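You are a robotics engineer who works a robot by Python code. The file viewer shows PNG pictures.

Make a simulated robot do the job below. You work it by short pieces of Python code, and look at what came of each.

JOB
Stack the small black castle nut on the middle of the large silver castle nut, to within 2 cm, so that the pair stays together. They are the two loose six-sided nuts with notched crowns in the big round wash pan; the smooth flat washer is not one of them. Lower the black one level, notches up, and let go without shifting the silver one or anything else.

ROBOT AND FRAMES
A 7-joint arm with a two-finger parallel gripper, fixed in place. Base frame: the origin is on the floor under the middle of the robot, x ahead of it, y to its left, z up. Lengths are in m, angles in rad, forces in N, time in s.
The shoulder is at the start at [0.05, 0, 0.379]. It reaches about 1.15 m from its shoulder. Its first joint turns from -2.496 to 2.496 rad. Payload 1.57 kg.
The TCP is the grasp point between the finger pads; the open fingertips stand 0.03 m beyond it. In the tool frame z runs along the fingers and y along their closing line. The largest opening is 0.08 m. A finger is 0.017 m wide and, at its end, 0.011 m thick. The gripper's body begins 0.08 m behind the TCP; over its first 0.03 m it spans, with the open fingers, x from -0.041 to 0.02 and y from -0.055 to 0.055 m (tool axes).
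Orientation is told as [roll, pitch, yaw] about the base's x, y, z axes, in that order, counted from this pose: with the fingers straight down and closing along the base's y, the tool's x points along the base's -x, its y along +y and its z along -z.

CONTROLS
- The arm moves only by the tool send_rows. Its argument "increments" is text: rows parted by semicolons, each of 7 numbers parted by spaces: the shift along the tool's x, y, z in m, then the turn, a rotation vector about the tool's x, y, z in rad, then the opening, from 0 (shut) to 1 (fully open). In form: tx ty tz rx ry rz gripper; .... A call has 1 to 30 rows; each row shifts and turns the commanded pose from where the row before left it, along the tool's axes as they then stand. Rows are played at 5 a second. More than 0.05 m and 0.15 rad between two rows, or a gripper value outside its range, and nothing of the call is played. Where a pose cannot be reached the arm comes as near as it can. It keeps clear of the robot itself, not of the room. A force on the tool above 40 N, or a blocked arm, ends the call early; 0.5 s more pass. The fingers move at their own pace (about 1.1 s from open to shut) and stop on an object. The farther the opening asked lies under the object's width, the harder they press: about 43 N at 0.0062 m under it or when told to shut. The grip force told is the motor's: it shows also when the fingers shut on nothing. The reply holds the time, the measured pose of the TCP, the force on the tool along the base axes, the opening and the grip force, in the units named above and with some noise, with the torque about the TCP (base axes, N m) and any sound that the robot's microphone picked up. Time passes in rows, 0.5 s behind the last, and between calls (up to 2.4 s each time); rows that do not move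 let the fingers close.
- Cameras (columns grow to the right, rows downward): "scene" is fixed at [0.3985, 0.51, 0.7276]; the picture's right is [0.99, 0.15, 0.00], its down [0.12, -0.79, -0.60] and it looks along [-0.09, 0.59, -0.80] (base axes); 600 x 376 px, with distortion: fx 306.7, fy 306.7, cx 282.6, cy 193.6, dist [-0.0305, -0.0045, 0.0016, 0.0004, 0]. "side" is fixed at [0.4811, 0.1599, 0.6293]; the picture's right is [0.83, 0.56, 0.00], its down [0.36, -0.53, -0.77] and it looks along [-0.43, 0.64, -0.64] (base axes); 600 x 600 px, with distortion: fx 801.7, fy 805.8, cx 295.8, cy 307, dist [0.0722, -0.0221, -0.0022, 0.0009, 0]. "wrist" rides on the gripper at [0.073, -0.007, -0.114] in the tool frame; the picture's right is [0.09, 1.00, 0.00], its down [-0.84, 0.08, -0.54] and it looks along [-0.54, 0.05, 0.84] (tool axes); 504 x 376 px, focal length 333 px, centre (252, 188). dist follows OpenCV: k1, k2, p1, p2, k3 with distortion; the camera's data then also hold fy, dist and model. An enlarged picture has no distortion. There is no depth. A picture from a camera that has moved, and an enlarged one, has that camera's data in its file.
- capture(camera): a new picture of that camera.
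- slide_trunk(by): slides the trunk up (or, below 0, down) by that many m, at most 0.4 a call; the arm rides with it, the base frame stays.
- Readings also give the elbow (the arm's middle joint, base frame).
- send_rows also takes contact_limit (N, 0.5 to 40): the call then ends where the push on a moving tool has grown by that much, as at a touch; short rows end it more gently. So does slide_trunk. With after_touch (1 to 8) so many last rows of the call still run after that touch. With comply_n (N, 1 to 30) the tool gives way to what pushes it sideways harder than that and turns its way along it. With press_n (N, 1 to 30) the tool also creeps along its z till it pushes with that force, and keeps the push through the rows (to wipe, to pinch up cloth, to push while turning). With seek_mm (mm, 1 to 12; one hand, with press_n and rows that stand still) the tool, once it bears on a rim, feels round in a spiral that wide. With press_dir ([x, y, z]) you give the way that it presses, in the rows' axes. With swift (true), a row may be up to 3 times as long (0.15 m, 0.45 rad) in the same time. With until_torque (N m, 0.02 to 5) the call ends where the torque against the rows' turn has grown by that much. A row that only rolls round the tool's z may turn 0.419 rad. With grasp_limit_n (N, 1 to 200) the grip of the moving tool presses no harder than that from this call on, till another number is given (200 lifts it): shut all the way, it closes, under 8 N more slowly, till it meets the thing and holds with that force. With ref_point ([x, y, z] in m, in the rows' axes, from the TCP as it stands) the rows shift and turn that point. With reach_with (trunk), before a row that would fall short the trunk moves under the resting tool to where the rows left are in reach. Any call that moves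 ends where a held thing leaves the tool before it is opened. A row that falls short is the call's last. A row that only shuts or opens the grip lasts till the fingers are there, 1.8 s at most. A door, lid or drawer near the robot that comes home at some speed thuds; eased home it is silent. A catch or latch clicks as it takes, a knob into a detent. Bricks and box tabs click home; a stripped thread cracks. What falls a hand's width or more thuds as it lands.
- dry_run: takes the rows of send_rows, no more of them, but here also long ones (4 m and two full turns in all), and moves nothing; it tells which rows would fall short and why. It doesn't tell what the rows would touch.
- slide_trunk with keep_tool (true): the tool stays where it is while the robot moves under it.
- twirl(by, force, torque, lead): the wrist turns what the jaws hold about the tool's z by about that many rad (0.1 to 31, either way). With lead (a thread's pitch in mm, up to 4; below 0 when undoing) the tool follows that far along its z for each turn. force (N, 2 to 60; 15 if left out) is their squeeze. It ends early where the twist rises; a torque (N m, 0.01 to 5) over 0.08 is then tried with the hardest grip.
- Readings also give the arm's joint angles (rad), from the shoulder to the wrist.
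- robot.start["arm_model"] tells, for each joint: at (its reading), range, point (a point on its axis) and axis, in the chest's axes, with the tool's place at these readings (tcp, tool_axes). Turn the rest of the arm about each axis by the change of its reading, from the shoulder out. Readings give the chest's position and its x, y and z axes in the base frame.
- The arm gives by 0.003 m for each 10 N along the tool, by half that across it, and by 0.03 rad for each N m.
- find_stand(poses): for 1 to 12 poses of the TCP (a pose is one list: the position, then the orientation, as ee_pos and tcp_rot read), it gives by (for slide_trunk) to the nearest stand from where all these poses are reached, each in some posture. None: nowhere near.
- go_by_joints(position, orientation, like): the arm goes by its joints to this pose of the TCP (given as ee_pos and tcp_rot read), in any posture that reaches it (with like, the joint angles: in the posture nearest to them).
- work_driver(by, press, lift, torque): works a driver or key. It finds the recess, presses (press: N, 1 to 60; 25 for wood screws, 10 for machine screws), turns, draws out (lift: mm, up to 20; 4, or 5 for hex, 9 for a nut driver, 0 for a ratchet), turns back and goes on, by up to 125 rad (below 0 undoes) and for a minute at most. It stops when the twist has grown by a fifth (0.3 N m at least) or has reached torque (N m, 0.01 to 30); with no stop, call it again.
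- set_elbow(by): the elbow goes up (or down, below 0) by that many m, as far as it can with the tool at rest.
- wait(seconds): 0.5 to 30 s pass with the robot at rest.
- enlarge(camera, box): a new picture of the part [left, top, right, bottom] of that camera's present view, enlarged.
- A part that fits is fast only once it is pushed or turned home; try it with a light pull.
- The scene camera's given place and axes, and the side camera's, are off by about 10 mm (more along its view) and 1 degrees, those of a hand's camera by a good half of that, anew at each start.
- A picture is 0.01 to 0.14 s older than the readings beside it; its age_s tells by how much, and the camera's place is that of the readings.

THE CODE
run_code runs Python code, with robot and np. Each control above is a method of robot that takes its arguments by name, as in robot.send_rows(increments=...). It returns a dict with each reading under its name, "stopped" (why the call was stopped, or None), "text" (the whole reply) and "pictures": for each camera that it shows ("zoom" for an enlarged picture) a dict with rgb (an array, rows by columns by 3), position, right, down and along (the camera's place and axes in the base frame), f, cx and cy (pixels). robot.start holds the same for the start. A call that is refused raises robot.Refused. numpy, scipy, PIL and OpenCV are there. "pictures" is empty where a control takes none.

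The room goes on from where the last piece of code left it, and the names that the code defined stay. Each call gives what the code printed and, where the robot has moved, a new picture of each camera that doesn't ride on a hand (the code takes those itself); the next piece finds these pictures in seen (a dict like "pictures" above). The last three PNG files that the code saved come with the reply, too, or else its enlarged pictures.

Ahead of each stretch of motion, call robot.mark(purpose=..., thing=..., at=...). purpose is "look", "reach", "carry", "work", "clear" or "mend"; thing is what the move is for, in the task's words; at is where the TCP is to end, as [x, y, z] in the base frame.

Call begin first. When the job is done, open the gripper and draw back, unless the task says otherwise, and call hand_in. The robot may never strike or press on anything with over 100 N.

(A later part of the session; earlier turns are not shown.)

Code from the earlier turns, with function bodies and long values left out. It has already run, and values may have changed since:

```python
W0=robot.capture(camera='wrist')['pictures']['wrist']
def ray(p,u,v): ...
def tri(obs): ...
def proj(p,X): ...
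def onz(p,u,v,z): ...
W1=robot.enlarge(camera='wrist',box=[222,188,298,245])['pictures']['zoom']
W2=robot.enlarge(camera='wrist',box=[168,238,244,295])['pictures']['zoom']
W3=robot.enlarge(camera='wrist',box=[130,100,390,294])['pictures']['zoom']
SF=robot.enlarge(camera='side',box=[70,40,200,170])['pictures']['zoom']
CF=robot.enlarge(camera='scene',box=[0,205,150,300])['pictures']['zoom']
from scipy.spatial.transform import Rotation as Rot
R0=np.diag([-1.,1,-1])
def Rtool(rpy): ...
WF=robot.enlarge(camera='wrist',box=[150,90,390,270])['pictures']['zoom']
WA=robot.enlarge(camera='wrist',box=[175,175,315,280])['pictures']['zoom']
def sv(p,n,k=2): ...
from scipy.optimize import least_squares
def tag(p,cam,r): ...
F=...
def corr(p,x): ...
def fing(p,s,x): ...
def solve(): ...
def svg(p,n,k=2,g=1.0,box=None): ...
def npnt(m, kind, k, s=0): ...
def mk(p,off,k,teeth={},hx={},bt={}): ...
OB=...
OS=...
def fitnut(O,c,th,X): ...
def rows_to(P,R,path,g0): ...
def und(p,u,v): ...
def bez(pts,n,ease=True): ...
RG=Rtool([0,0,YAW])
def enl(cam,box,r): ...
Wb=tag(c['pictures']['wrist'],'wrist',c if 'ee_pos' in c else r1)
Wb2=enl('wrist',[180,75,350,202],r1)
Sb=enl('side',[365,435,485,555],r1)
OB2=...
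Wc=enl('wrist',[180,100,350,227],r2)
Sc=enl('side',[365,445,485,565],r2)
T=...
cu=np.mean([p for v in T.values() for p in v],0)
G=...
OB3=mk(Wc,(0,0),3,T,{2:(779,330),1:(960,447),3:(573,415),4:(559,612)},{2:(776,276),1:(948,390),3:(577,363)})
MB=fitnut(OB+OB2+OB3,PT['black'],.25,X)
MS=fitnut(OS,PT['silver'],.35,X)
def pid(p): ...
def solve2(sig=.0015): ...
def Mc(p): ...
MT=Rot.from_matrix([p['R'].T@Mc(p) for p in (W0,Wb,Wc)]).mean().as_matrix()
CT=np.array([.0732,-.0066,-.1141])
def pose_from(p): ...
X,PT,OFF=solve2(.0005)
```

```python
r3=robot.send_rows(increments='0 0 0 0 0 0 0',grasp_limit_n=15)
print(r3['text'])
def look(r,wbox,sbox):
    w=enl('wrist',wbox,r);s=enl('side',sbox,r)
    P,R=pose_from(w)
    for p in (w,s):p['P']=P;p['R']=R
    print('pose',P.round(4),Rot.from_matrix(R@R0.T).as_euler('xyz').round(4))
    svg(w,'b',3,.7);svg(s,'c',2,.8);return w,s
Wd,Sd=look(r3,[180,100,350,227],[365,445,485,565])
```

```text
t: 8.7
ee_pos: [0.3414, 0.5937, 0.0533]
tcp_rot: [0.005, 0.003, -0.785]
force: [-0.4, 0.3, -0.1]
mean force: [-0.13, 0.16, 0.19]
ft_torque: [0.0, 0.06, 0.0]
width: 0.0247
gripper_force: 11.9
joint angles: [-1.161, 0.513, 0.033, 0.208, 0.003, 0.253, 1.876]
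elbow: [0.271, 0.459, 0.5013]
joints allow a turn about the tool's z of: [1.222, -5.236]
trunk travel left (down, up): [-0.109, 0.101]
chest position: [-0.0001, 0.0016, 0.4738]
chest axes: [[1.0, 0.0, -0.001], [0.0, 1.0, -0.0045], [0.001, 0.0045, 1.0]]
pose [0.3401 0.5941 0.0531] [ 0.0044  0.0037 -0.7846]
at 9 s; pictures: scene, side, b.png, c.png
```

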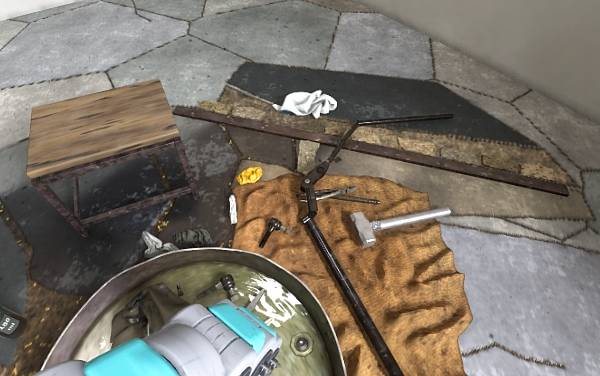

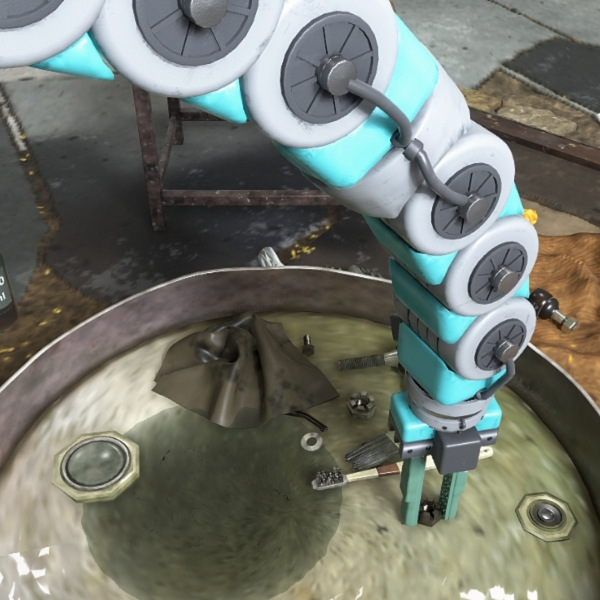

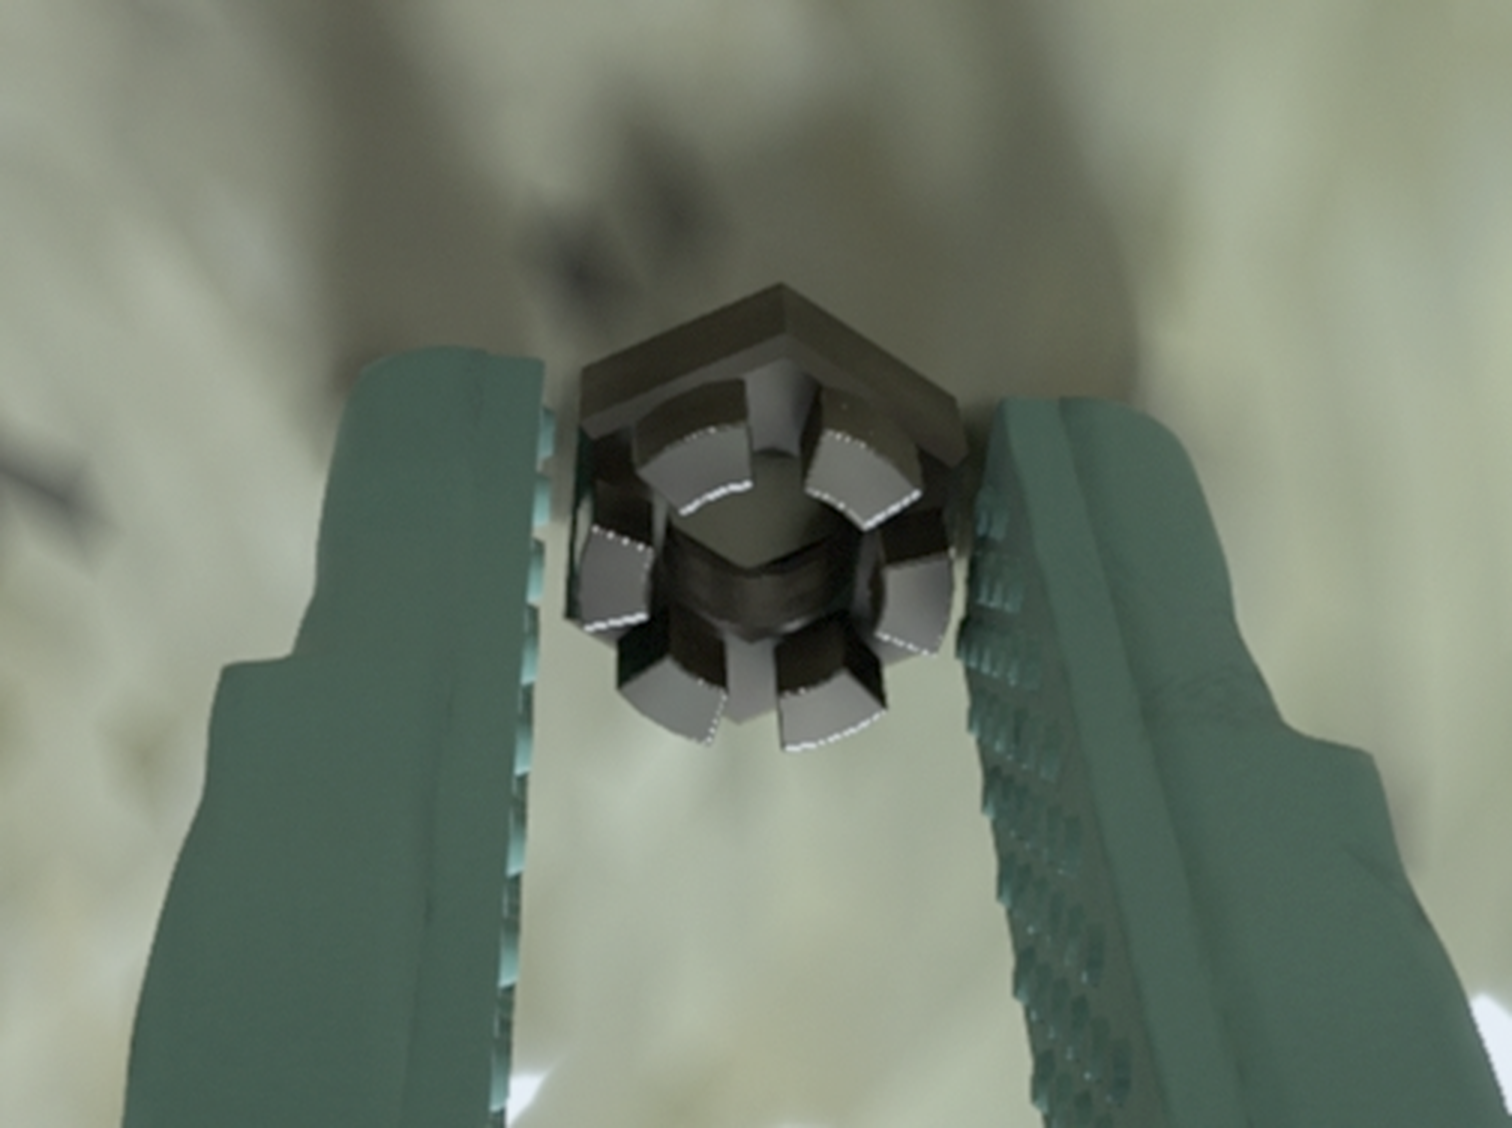

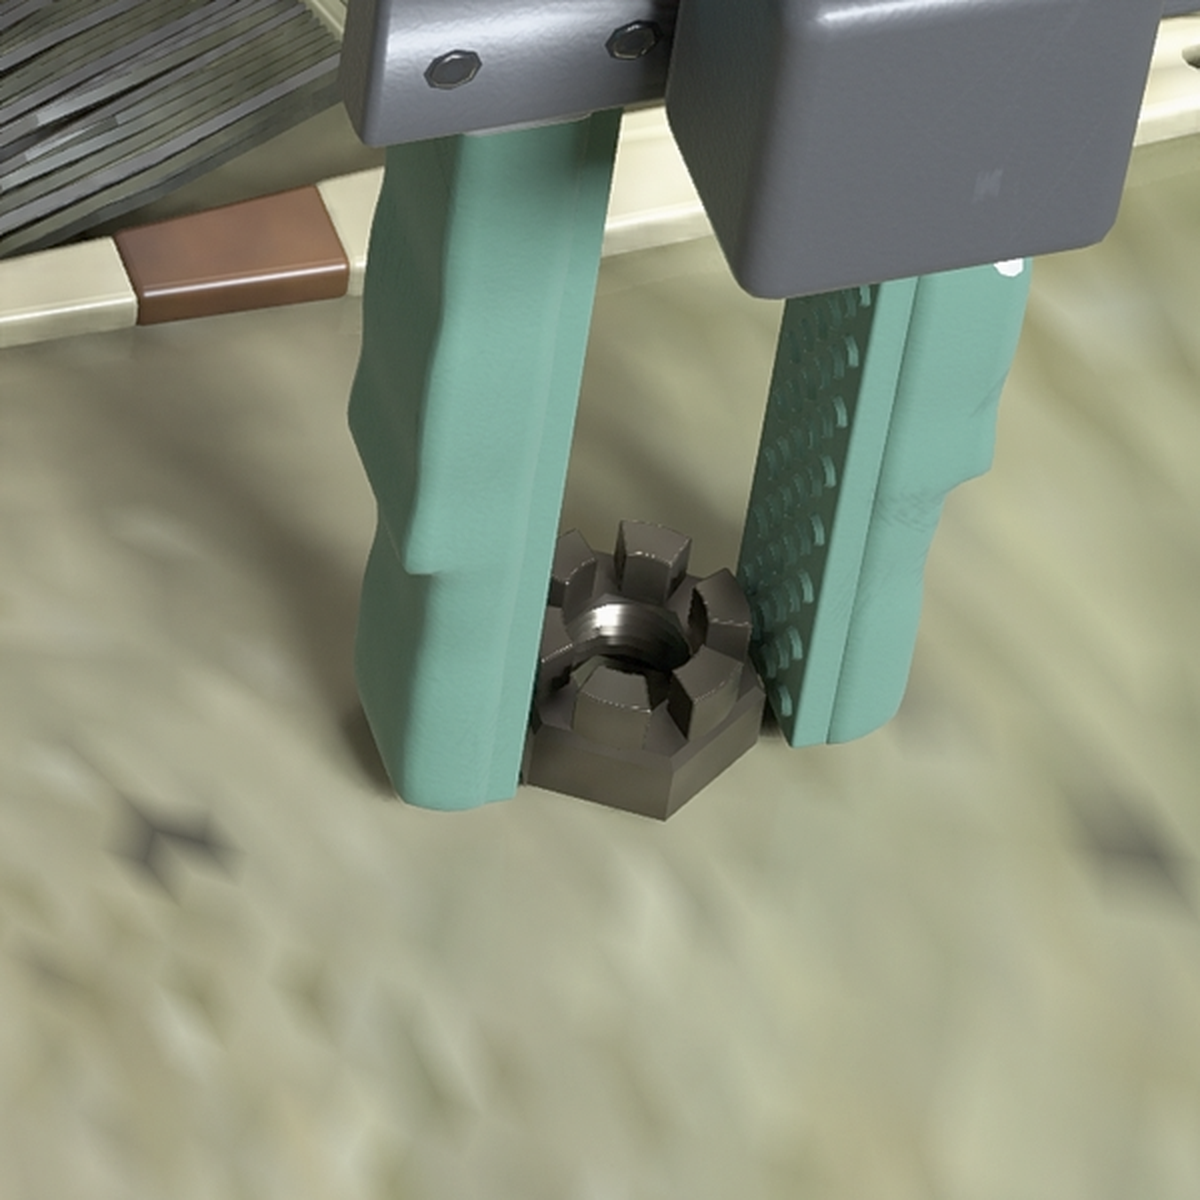

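```python
Pc=Wd['P'].copy()
nt=np.array([.0013,0,.0188])
HOV=PT['silver']-RG@nt; HOV[2]=.083
Q,s=bez([Pc,[Pc[0],Pc[1],.125],[HOV[0],HOV[1],.135],HOV],14)
robot.mark(purpose='carry',thing='small black castle nut',at=[float(v) for v in HOV])
r4=robot.send_rows(increments=rows_to(Pc,RG,[(q,RG,0) for q in Q],0))
print(HOV,r4['text'])
We,Se=look(r4,[180,75,350,202],[302,335,422,455])
```

```text
[0.22398584 0.67462798 0.083     ] t: 11.8
ee_pos: [0.2222, 0.6737, 0.0831]
tcp_rot: [0.005, 0.003, -0.785]
force: [0.0, 0.1, 0.2]
ft_torque: [-0.01, 0.0, 0.0]
width: 0.0246
gripper_force: 12.3
joint angles: [-1.276, 0.524, -0.03, 0.155, 0.003, 0.314, 2.119]
elbow: [0.1812, 0.5015, 0.5065]
joints allow a turn about the tool's z of: [1.047, -5.236]
trunk travel left (down, up): [-0.109, 0.101]
chest position: [-0.0004, 0.0018, 0.4737]
chest axes: [[1.0, 0.0, -0.0004], [0.0, 1.0, -0.005], [0.0004, 0.005, 1.0]]
pose [0.2221 0.6744 0.0837] [ 0.0002  0.0049 -0.7857]
at 12 s; pictures: scene, side, b.png, c.png
```

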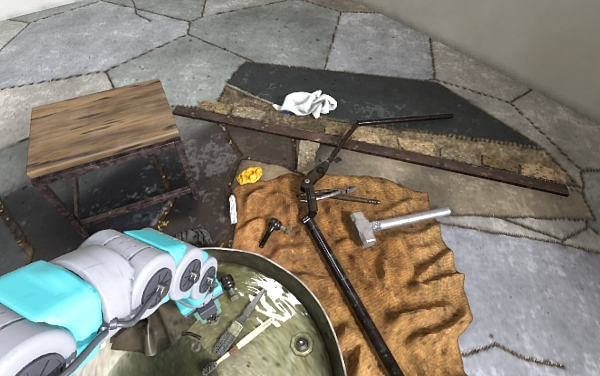

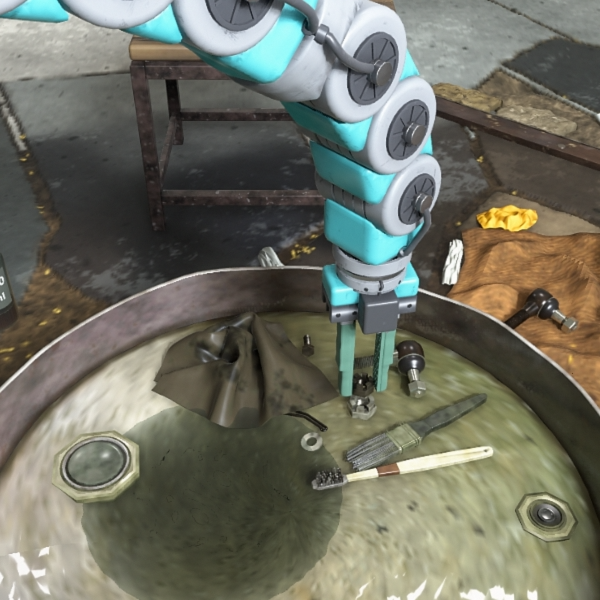

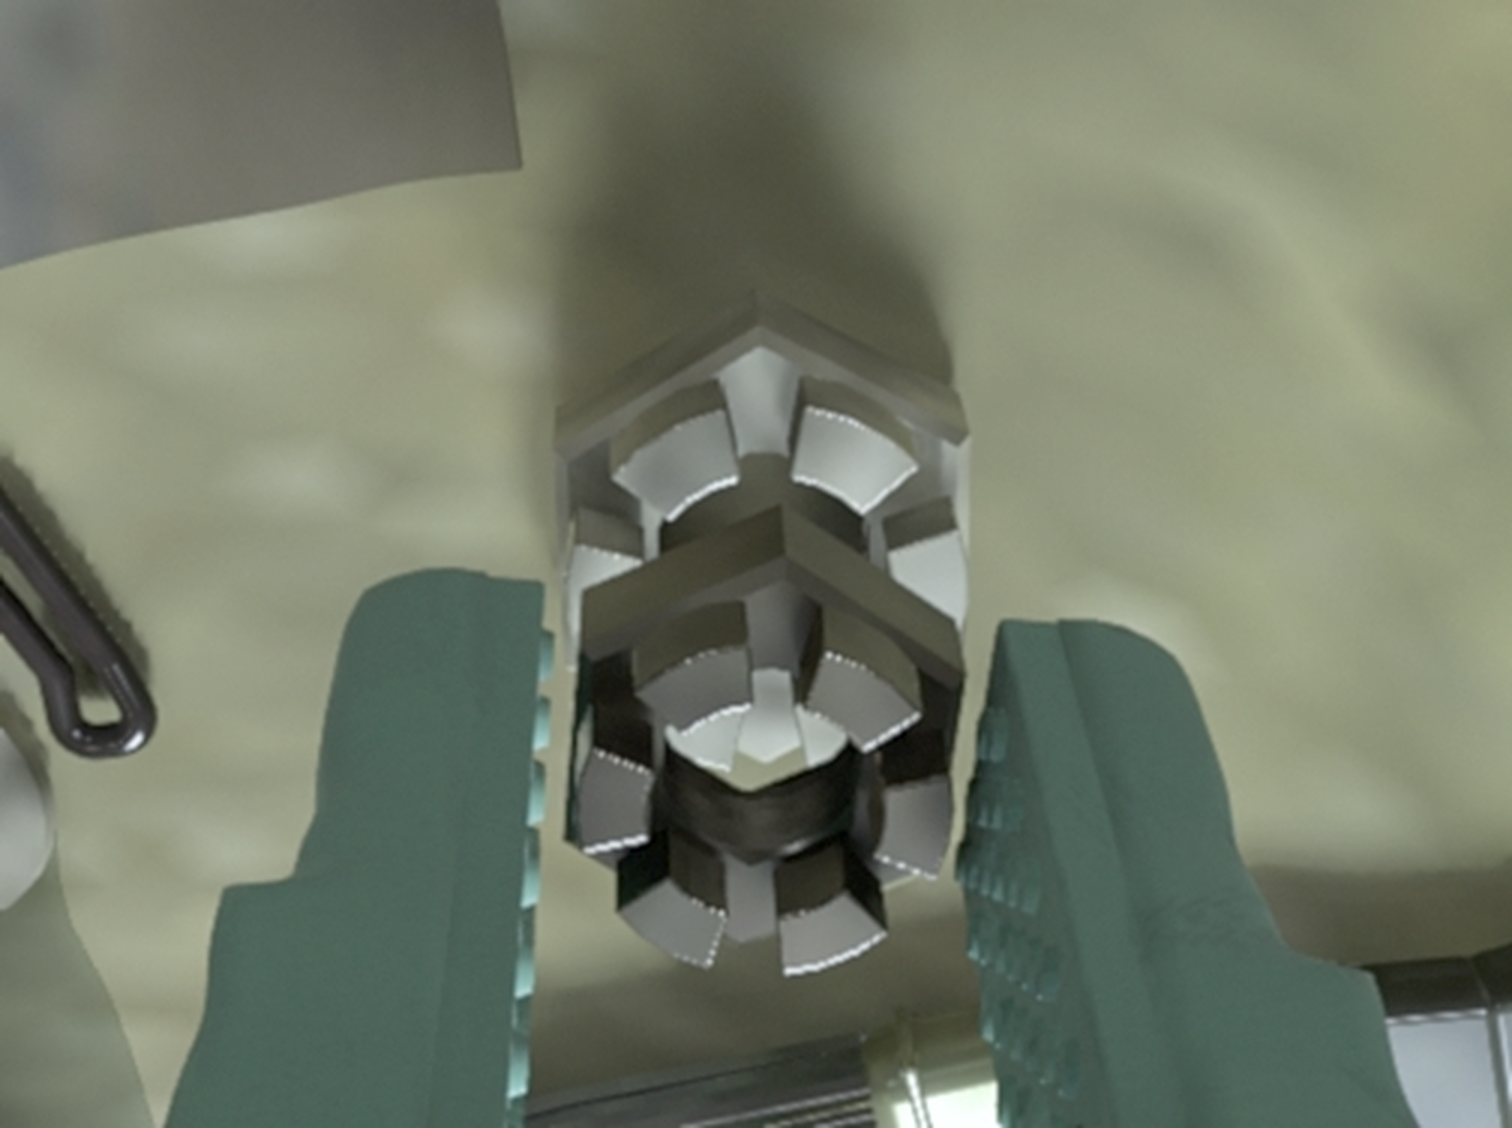

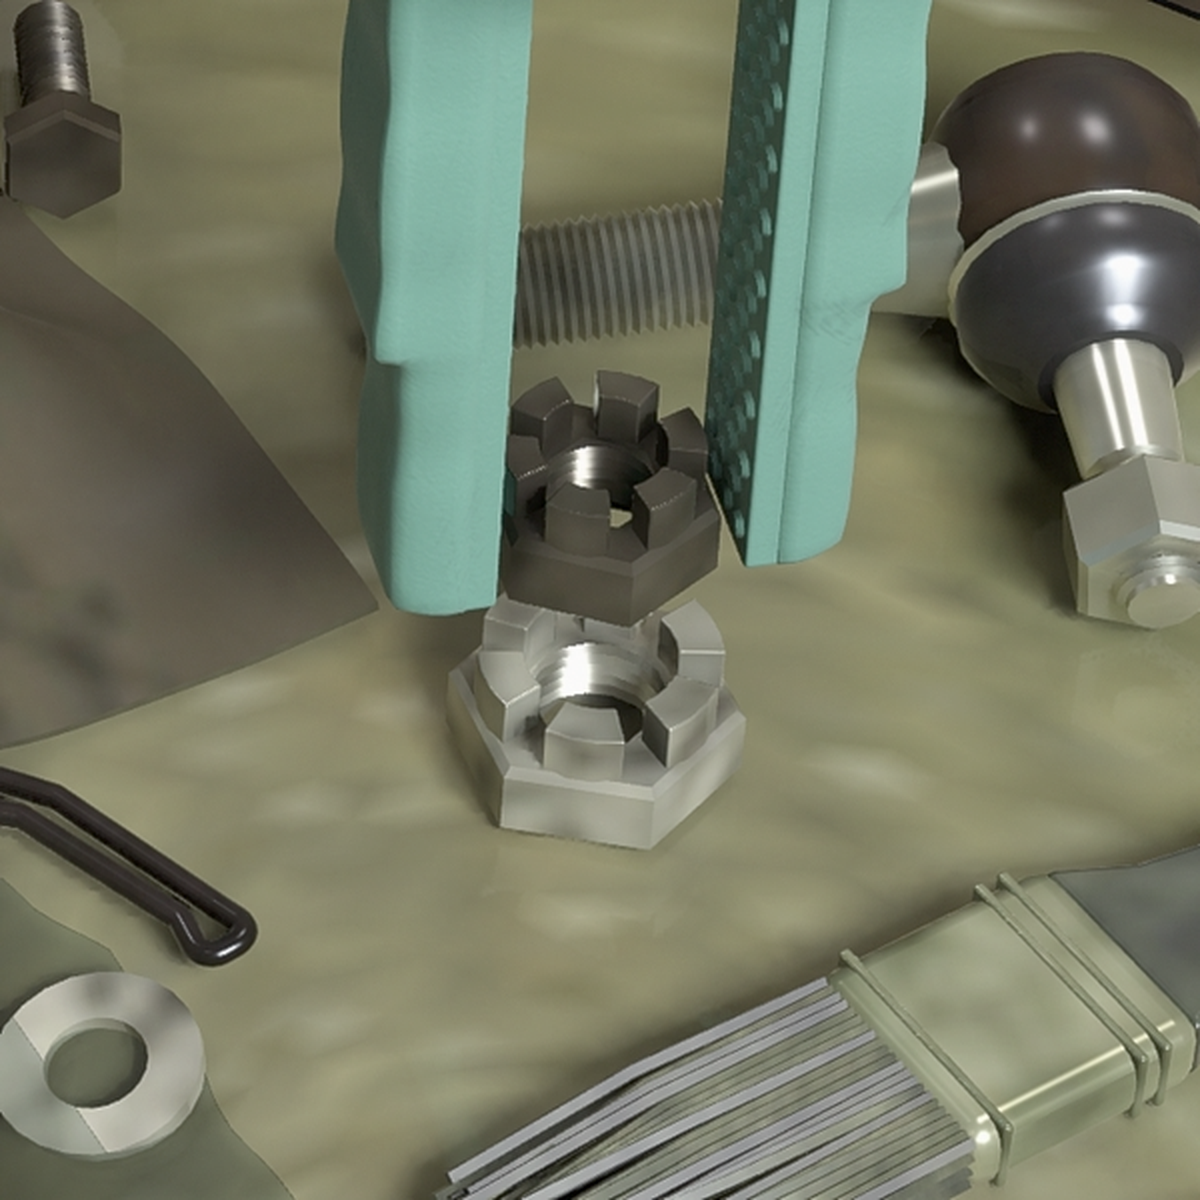

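```python
def fitpose(O,m0,X):
    def res(a):
        m=np.r_[a,m0[6:]]
        return np.concatenate([proj(corr(p,X),npnt(m,kd,j,s))-uv for p,kd,j,s,uv in O])
    o=least_squares(res,m0[:6],x_scale=.01);m=np.r_[o.x,m0[6:]]
    print('rms',np.sqrt(np.mean(o.fun**2)).round(2),'top',m[:3].round(4),'tilt/yaw',np.degrees(m[3:6]).round(1));return m
Ob=mk(We,(0,0),3,{0:((936,877),(950,774)),1:((920,715),(825,652)),2:((747,647),(637,698)),3:((596,751),(583,853)),4:((617,909),(710,967)),5:((784,975),(886,932))},{2:(785,557),1:(965,675),4:(565,838)},{2:(781,505),1:(954,620),3:(583,591)})
Ob+=mk(Se,(0,0),2,{0:(None,(690,407)),1:((659,385),(597,370)),2:((559,376),(511,409)),4:((547,506),(609,516)),5:((647,509),(696,477))},{5:(633,579),0:(720,520)},{5:(631,626),0:(716,565)})
Os=mk(We,(0,0),3,{0:(None,(958,529)),1:((917,467),(807,406)),2:((724,409),(613,478)),3:((574,544),None)},{2:(760,327),1:(969,433),3:(555,447)},{2:(757,290),1:(960,397),3:(556,408)})+OS
m0=MB.copy();m0[:3]=[.222,.675,.065]
mb=fitpose(Ob,m0,X);ms=fitpose(Os,MS,X)
D=ms[:3]-(mb[:3]-[0,0,MB[8]]);print('needed shift',D.round(4),'nut in tool',We['R'].T@(mb[:3]-We['P']))
```

```text
rms 1.11 top [0.2218 0.6751 0.065 ] tilt/yaw [ 0.5  0.2 15.7]
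rms 1.17 top [0.2229 0.6759 0.0348] tilt/yaw [-0.7  0.7 22.7]
needed shift [ 0.0012  0.0008 -0.0162] nut in tool [0.00065521 0.00022321 0.01869604]
at 12 s; pictures: none, as the robot has not moved
```

```python
Pc=We['P'].copy()
dz=np.cumsum([4,4,3,2,1.2,.8]+[.6]*6)/1000
fr=np.minimum(1,dz/.011)
Q=[Pc+np.array([D[0]*f,D[1]*f,-z]) for f,z in zip(fr,dz)]
robot.mark(purpose='carry',thing='small black castle nut',at=[float(v) for v in Pc+D])
r5=robot.send_rows(increments=rows_to(Pc,RG,[(q,RG,0) for q in Q],0),contact_limit=2)
print(Pc+D,r5['stopped'],r5['text'])
Wf,Sf=look(r5,[180,75,350,202],[302,335,422,455])
```

```text
[0.22329491 0.67519857 0.06755022] stopped in row 9: the force on the tool changed by as much as was asked; the commanded pose now lies on the row's line, as far along as the tool got t: 14.1
ee_pos: [0.2259, 0.6753, 0.0678]
tcp_rot: [0.005, 0.003, -0.785]
force: [0.4, 0.0, 0.1]
ft_torque: [-0.01, 0.01, 0.0]
width: 0.0246
gripper_force: 12.3
joint angles: [-1.274, 0.539, -0.03, 0.143, 0.0, 0.316, 2.119]
elbow: [0.1833, 0.5024, 0.4928]
joints allow a turn about the tool's z of: [1.047, -5.236]
trunk travel left (down, up): [-0.109, 0.101]
chest position: [-0.0004, 0.0018, 0.4737]
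chest axes: [[1.0, 0.0, -0.0004], [0.0, 1.0, -0.0049], [0.0004, 0.0049, 1.0]]
stopped in row 9: the force on the tool changed by as much as was asked; the commanded pose now lies on the row's line, as far along as the tool got
pose [0.2246 0.6765 0.0682] [ 0.0034  0.0052 -0.7844]
at 14 s; pictures: scene, side, b.png, c.png
```

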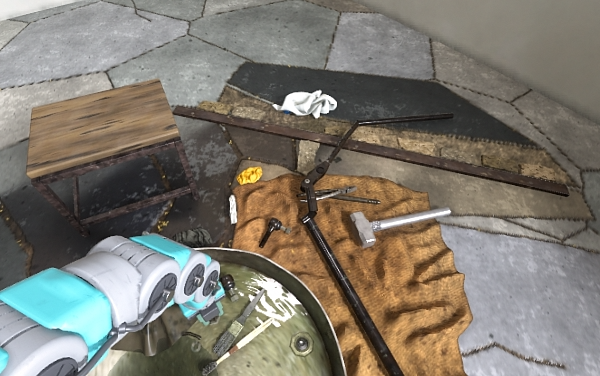

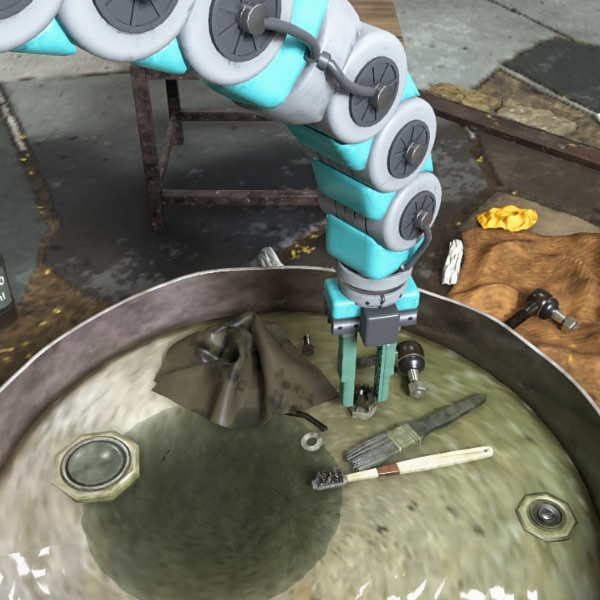

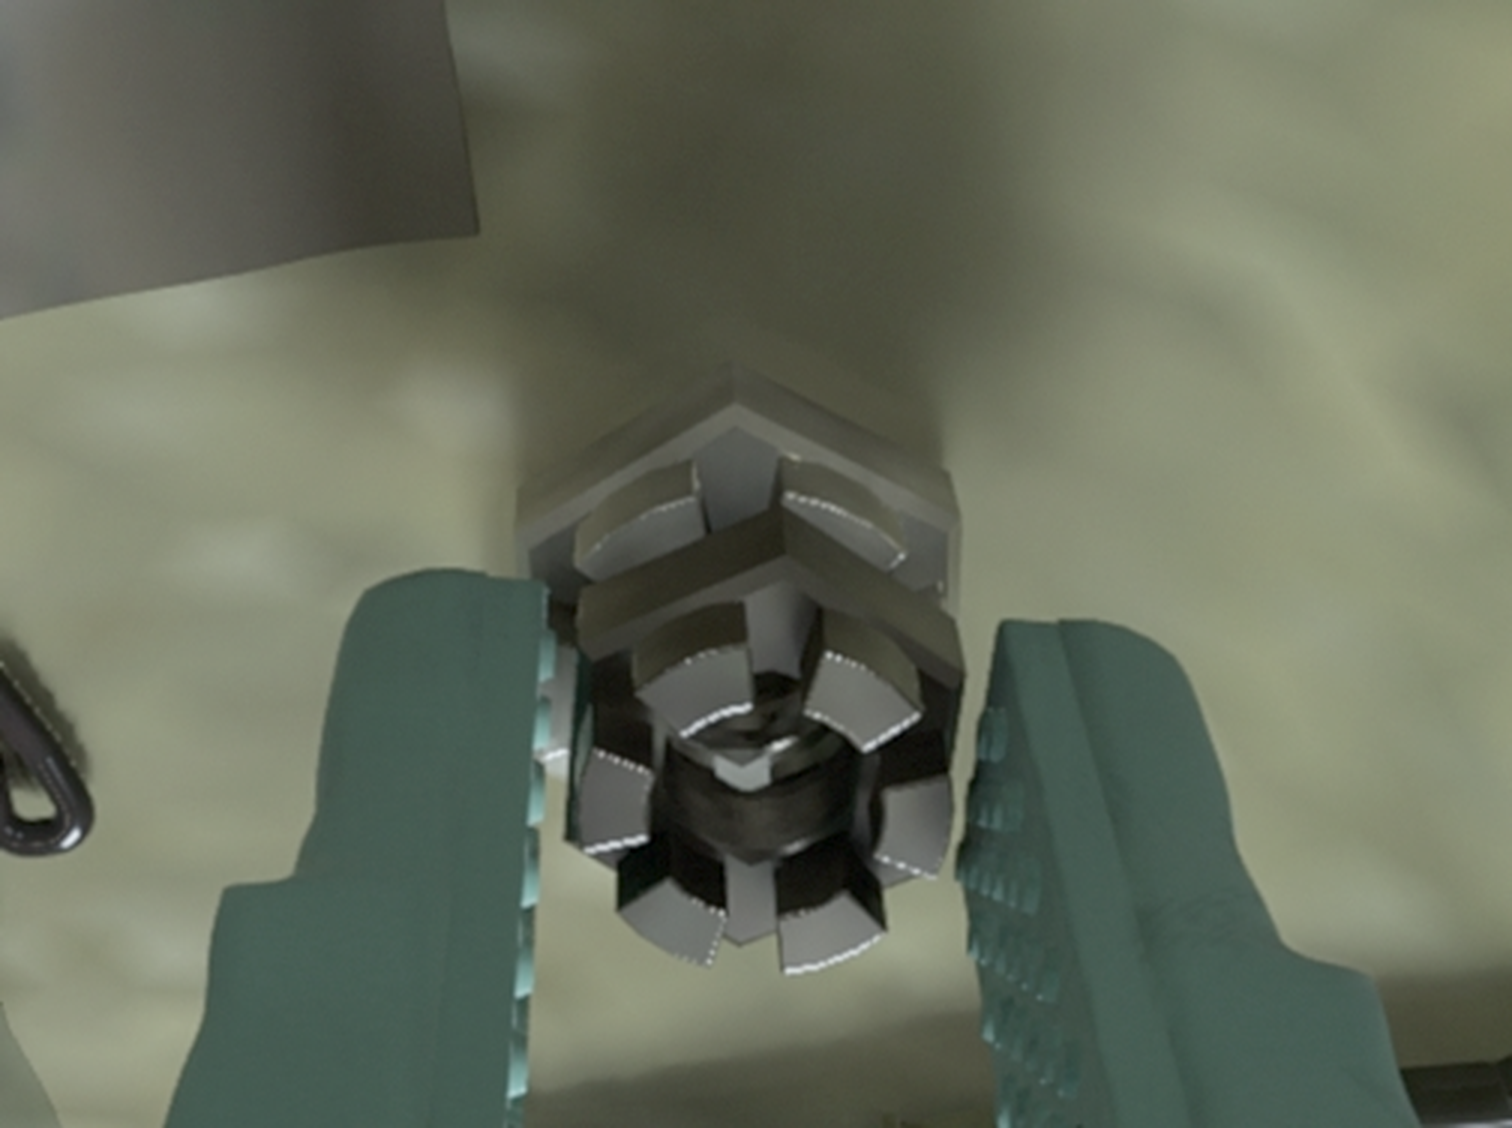

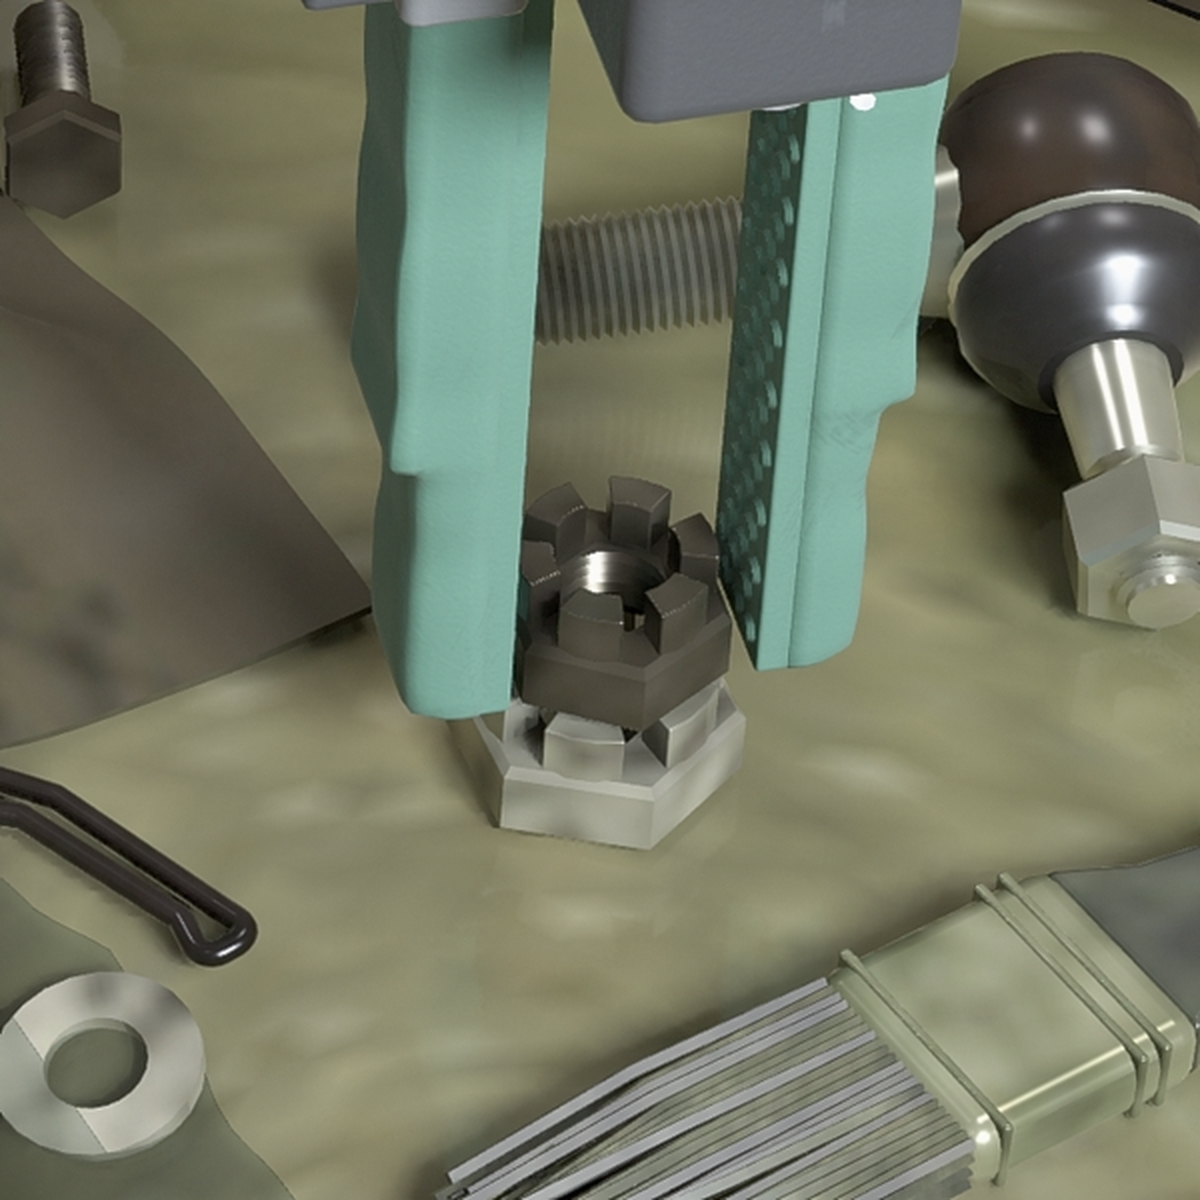

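```python
Pc=Wf['P'].copy()
UP=Pc+[0,0,.14]
robot.mark(purpose='clear',thing='small black castle nut',at=[float(v) for v in UP])
Q,s=bez([Pc,UP],10)
path=[(Pc,RG,.5)]+[(q,RG,float(np.clip(.5+(t-.2)*.8,.5,1))) for q,t in zip(Q,s)]
r6=robot.send_rows(increments=rows_to(Pc,RG,path,0))
print(r6['text'])
Wg,Sg=look(r6,[215,25,335,115],[302,335,422,455])
SA2=enl('side',[270,310,520,560],r6);svg(SA2,'a',2)
```

```text
t: 17.1
ee_pos: [0.225, 0.675, 0.2098]
tcp_rot: [0.006, 0.001, -0.784]
force: [-0.7, -0.4, -0.3]
ft_torque: [-0.02, 0.03, 0.01]
width: 0.0797
gripper_force: 0.1
joint angles: [-1.265, 0.433, -0.04, 0.197, 0.024, 0.347, 2.117]
elbow: [0.1789, 0.4875, 0.6169]
joints allow a turn about the tool's z of: [0.873, -5.236]
trunk travel left (down, up): [-0.109, 0.101]
chest position: [-0.0004, 0.0018, 0.4737]
chest axes: [[1.0, 0.0, -0.0004], [0.0, 1.0, -0.0048], [0.0004, 0.0048, 1.0]]
pose [0.2241 0.6744 0.2092] [ 0.0051  0.0016 -0.7835]
at 17 s; pictures: scene, side, b.png, c.png, a.png
```

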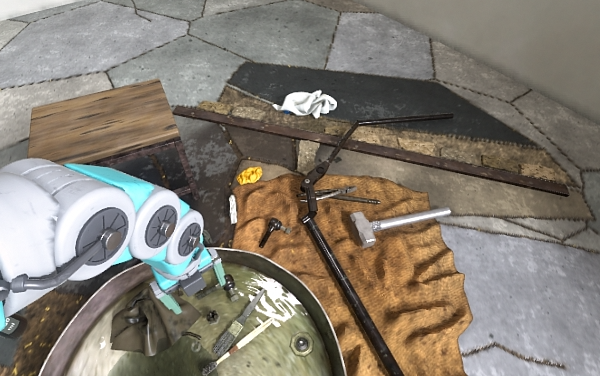

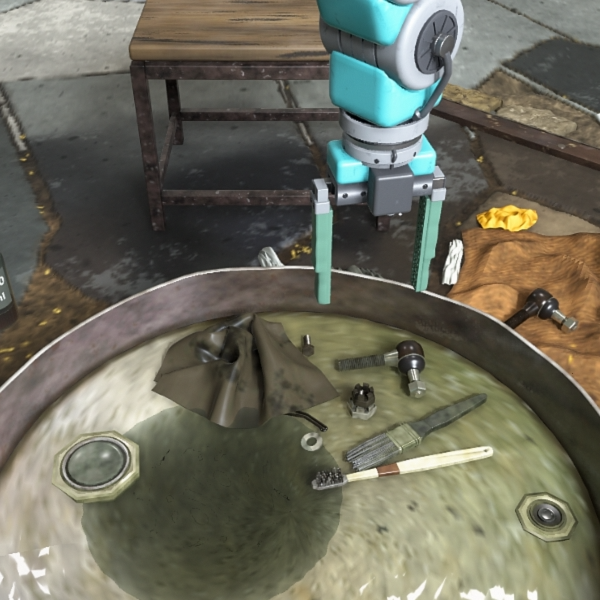

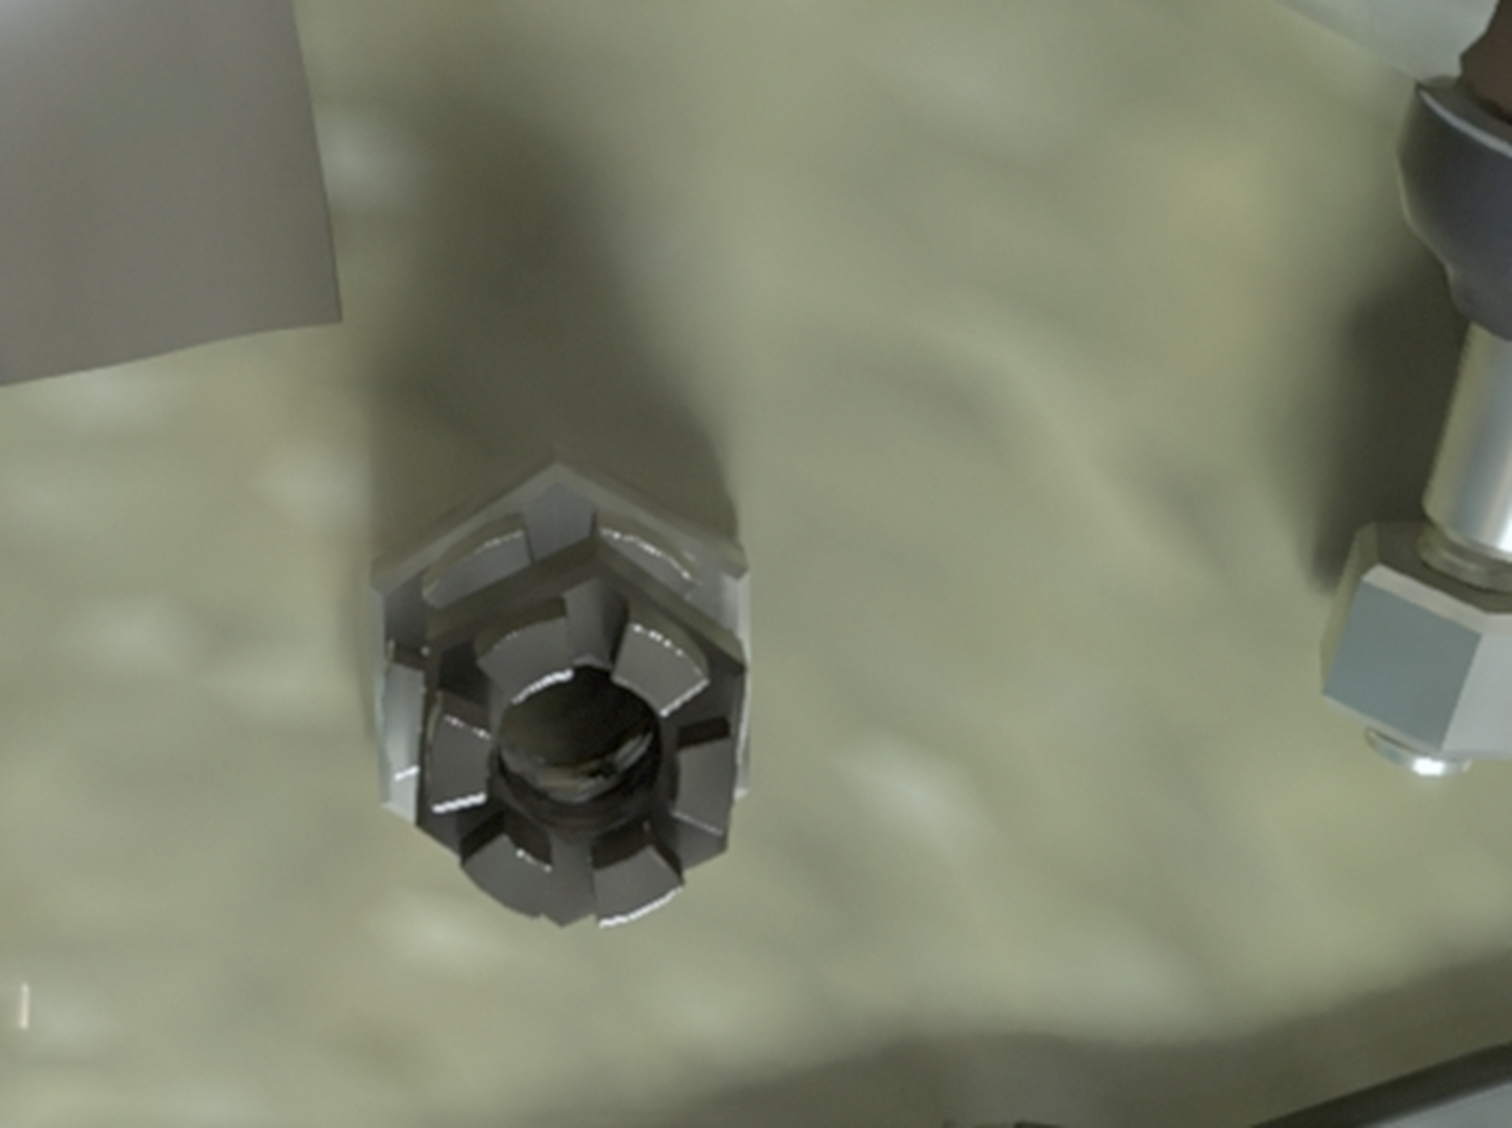

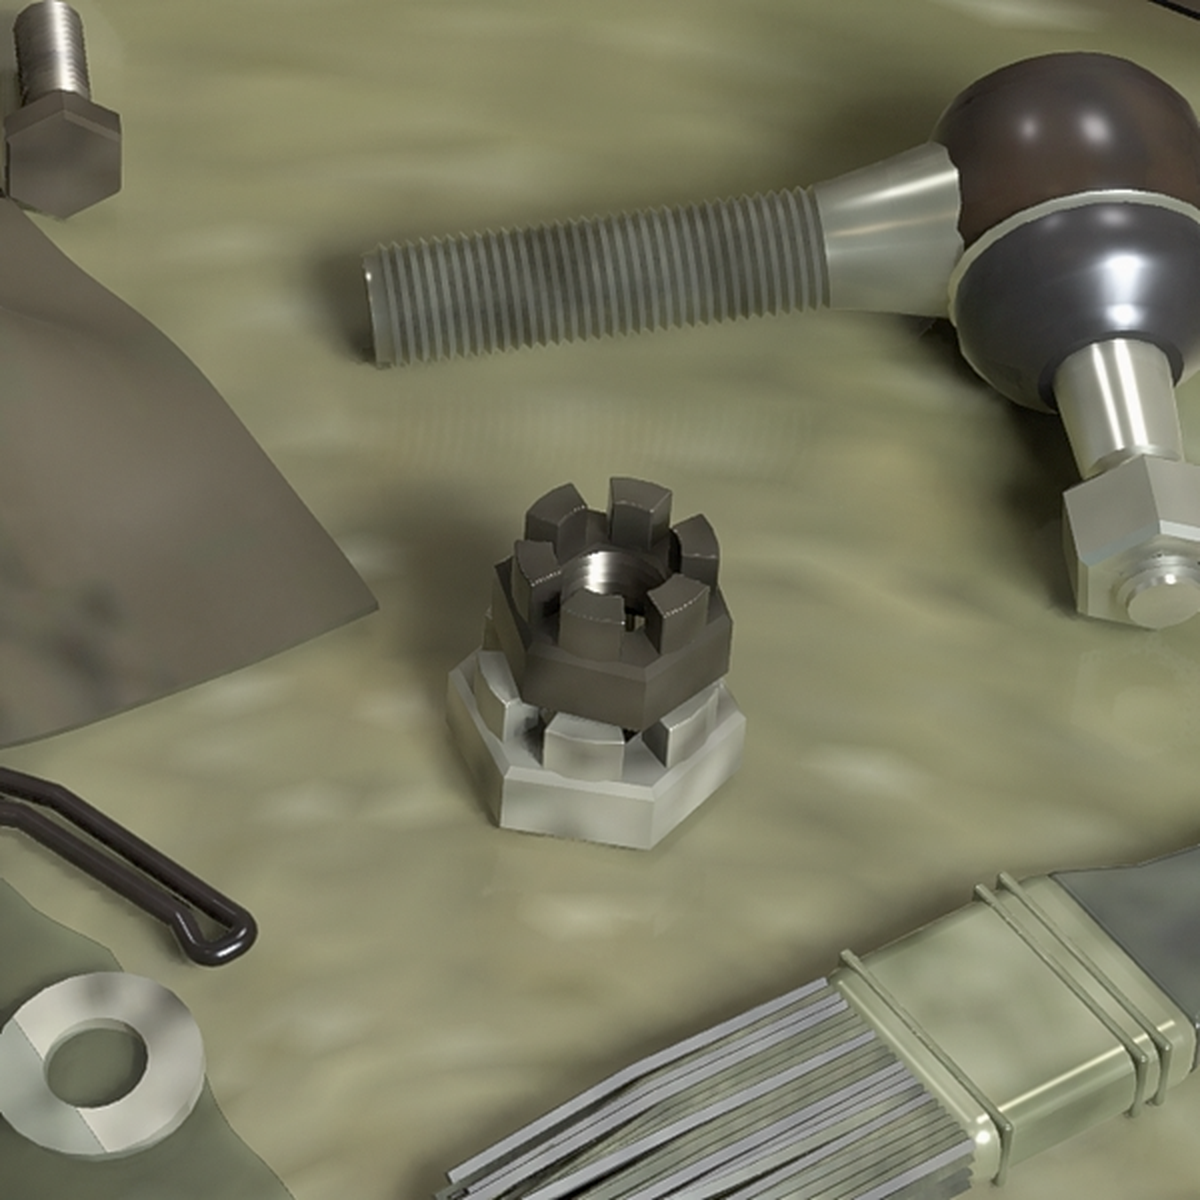

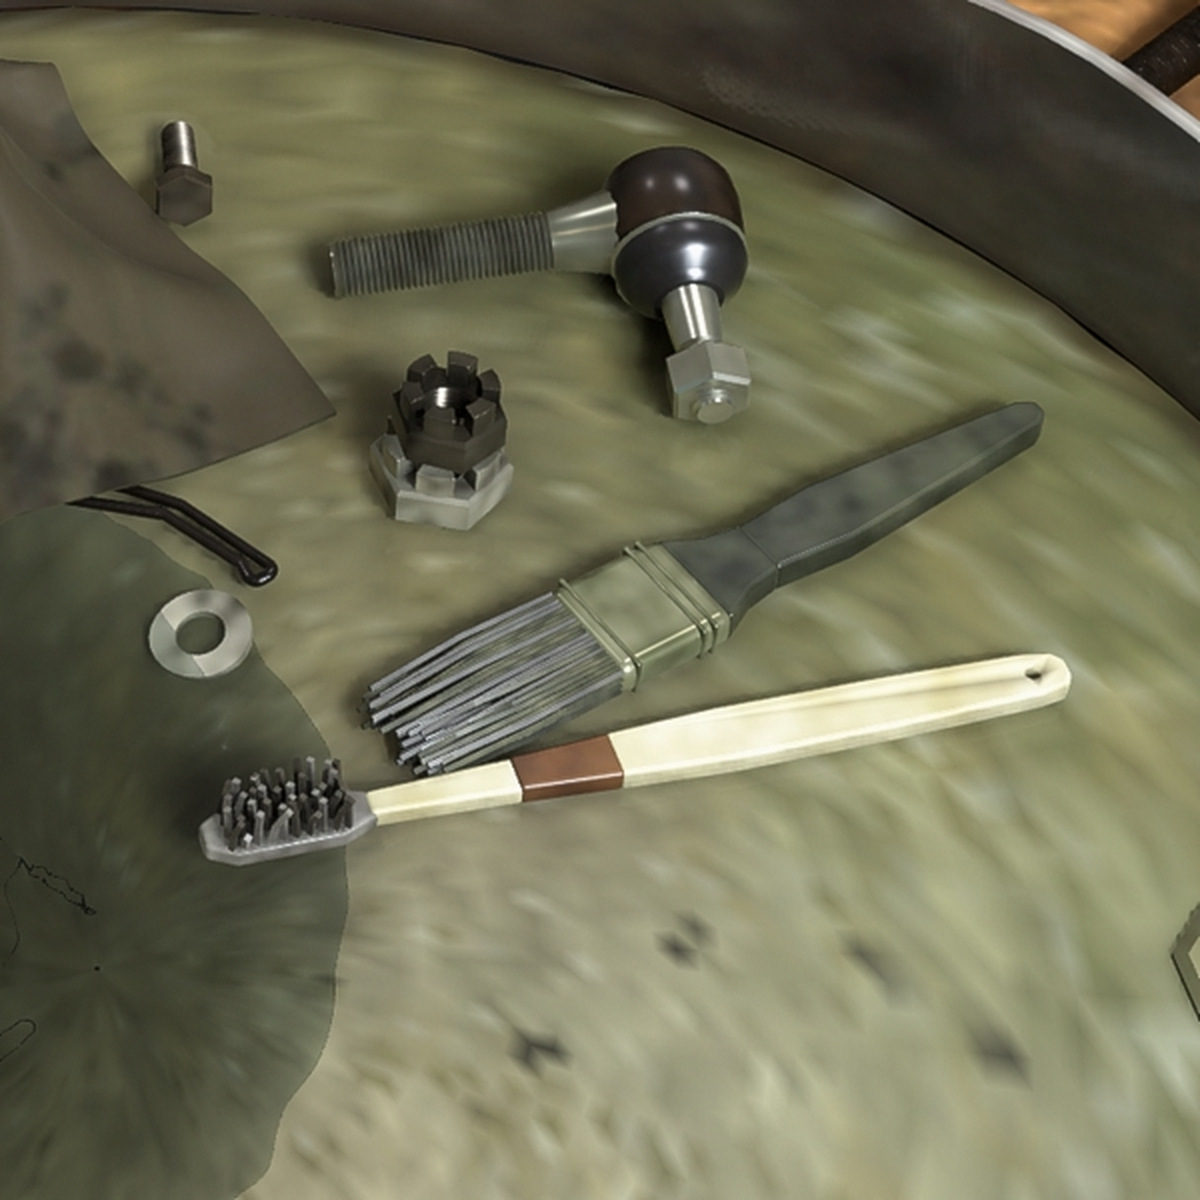

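Request:
hand_in()

```text
Handed in.
```

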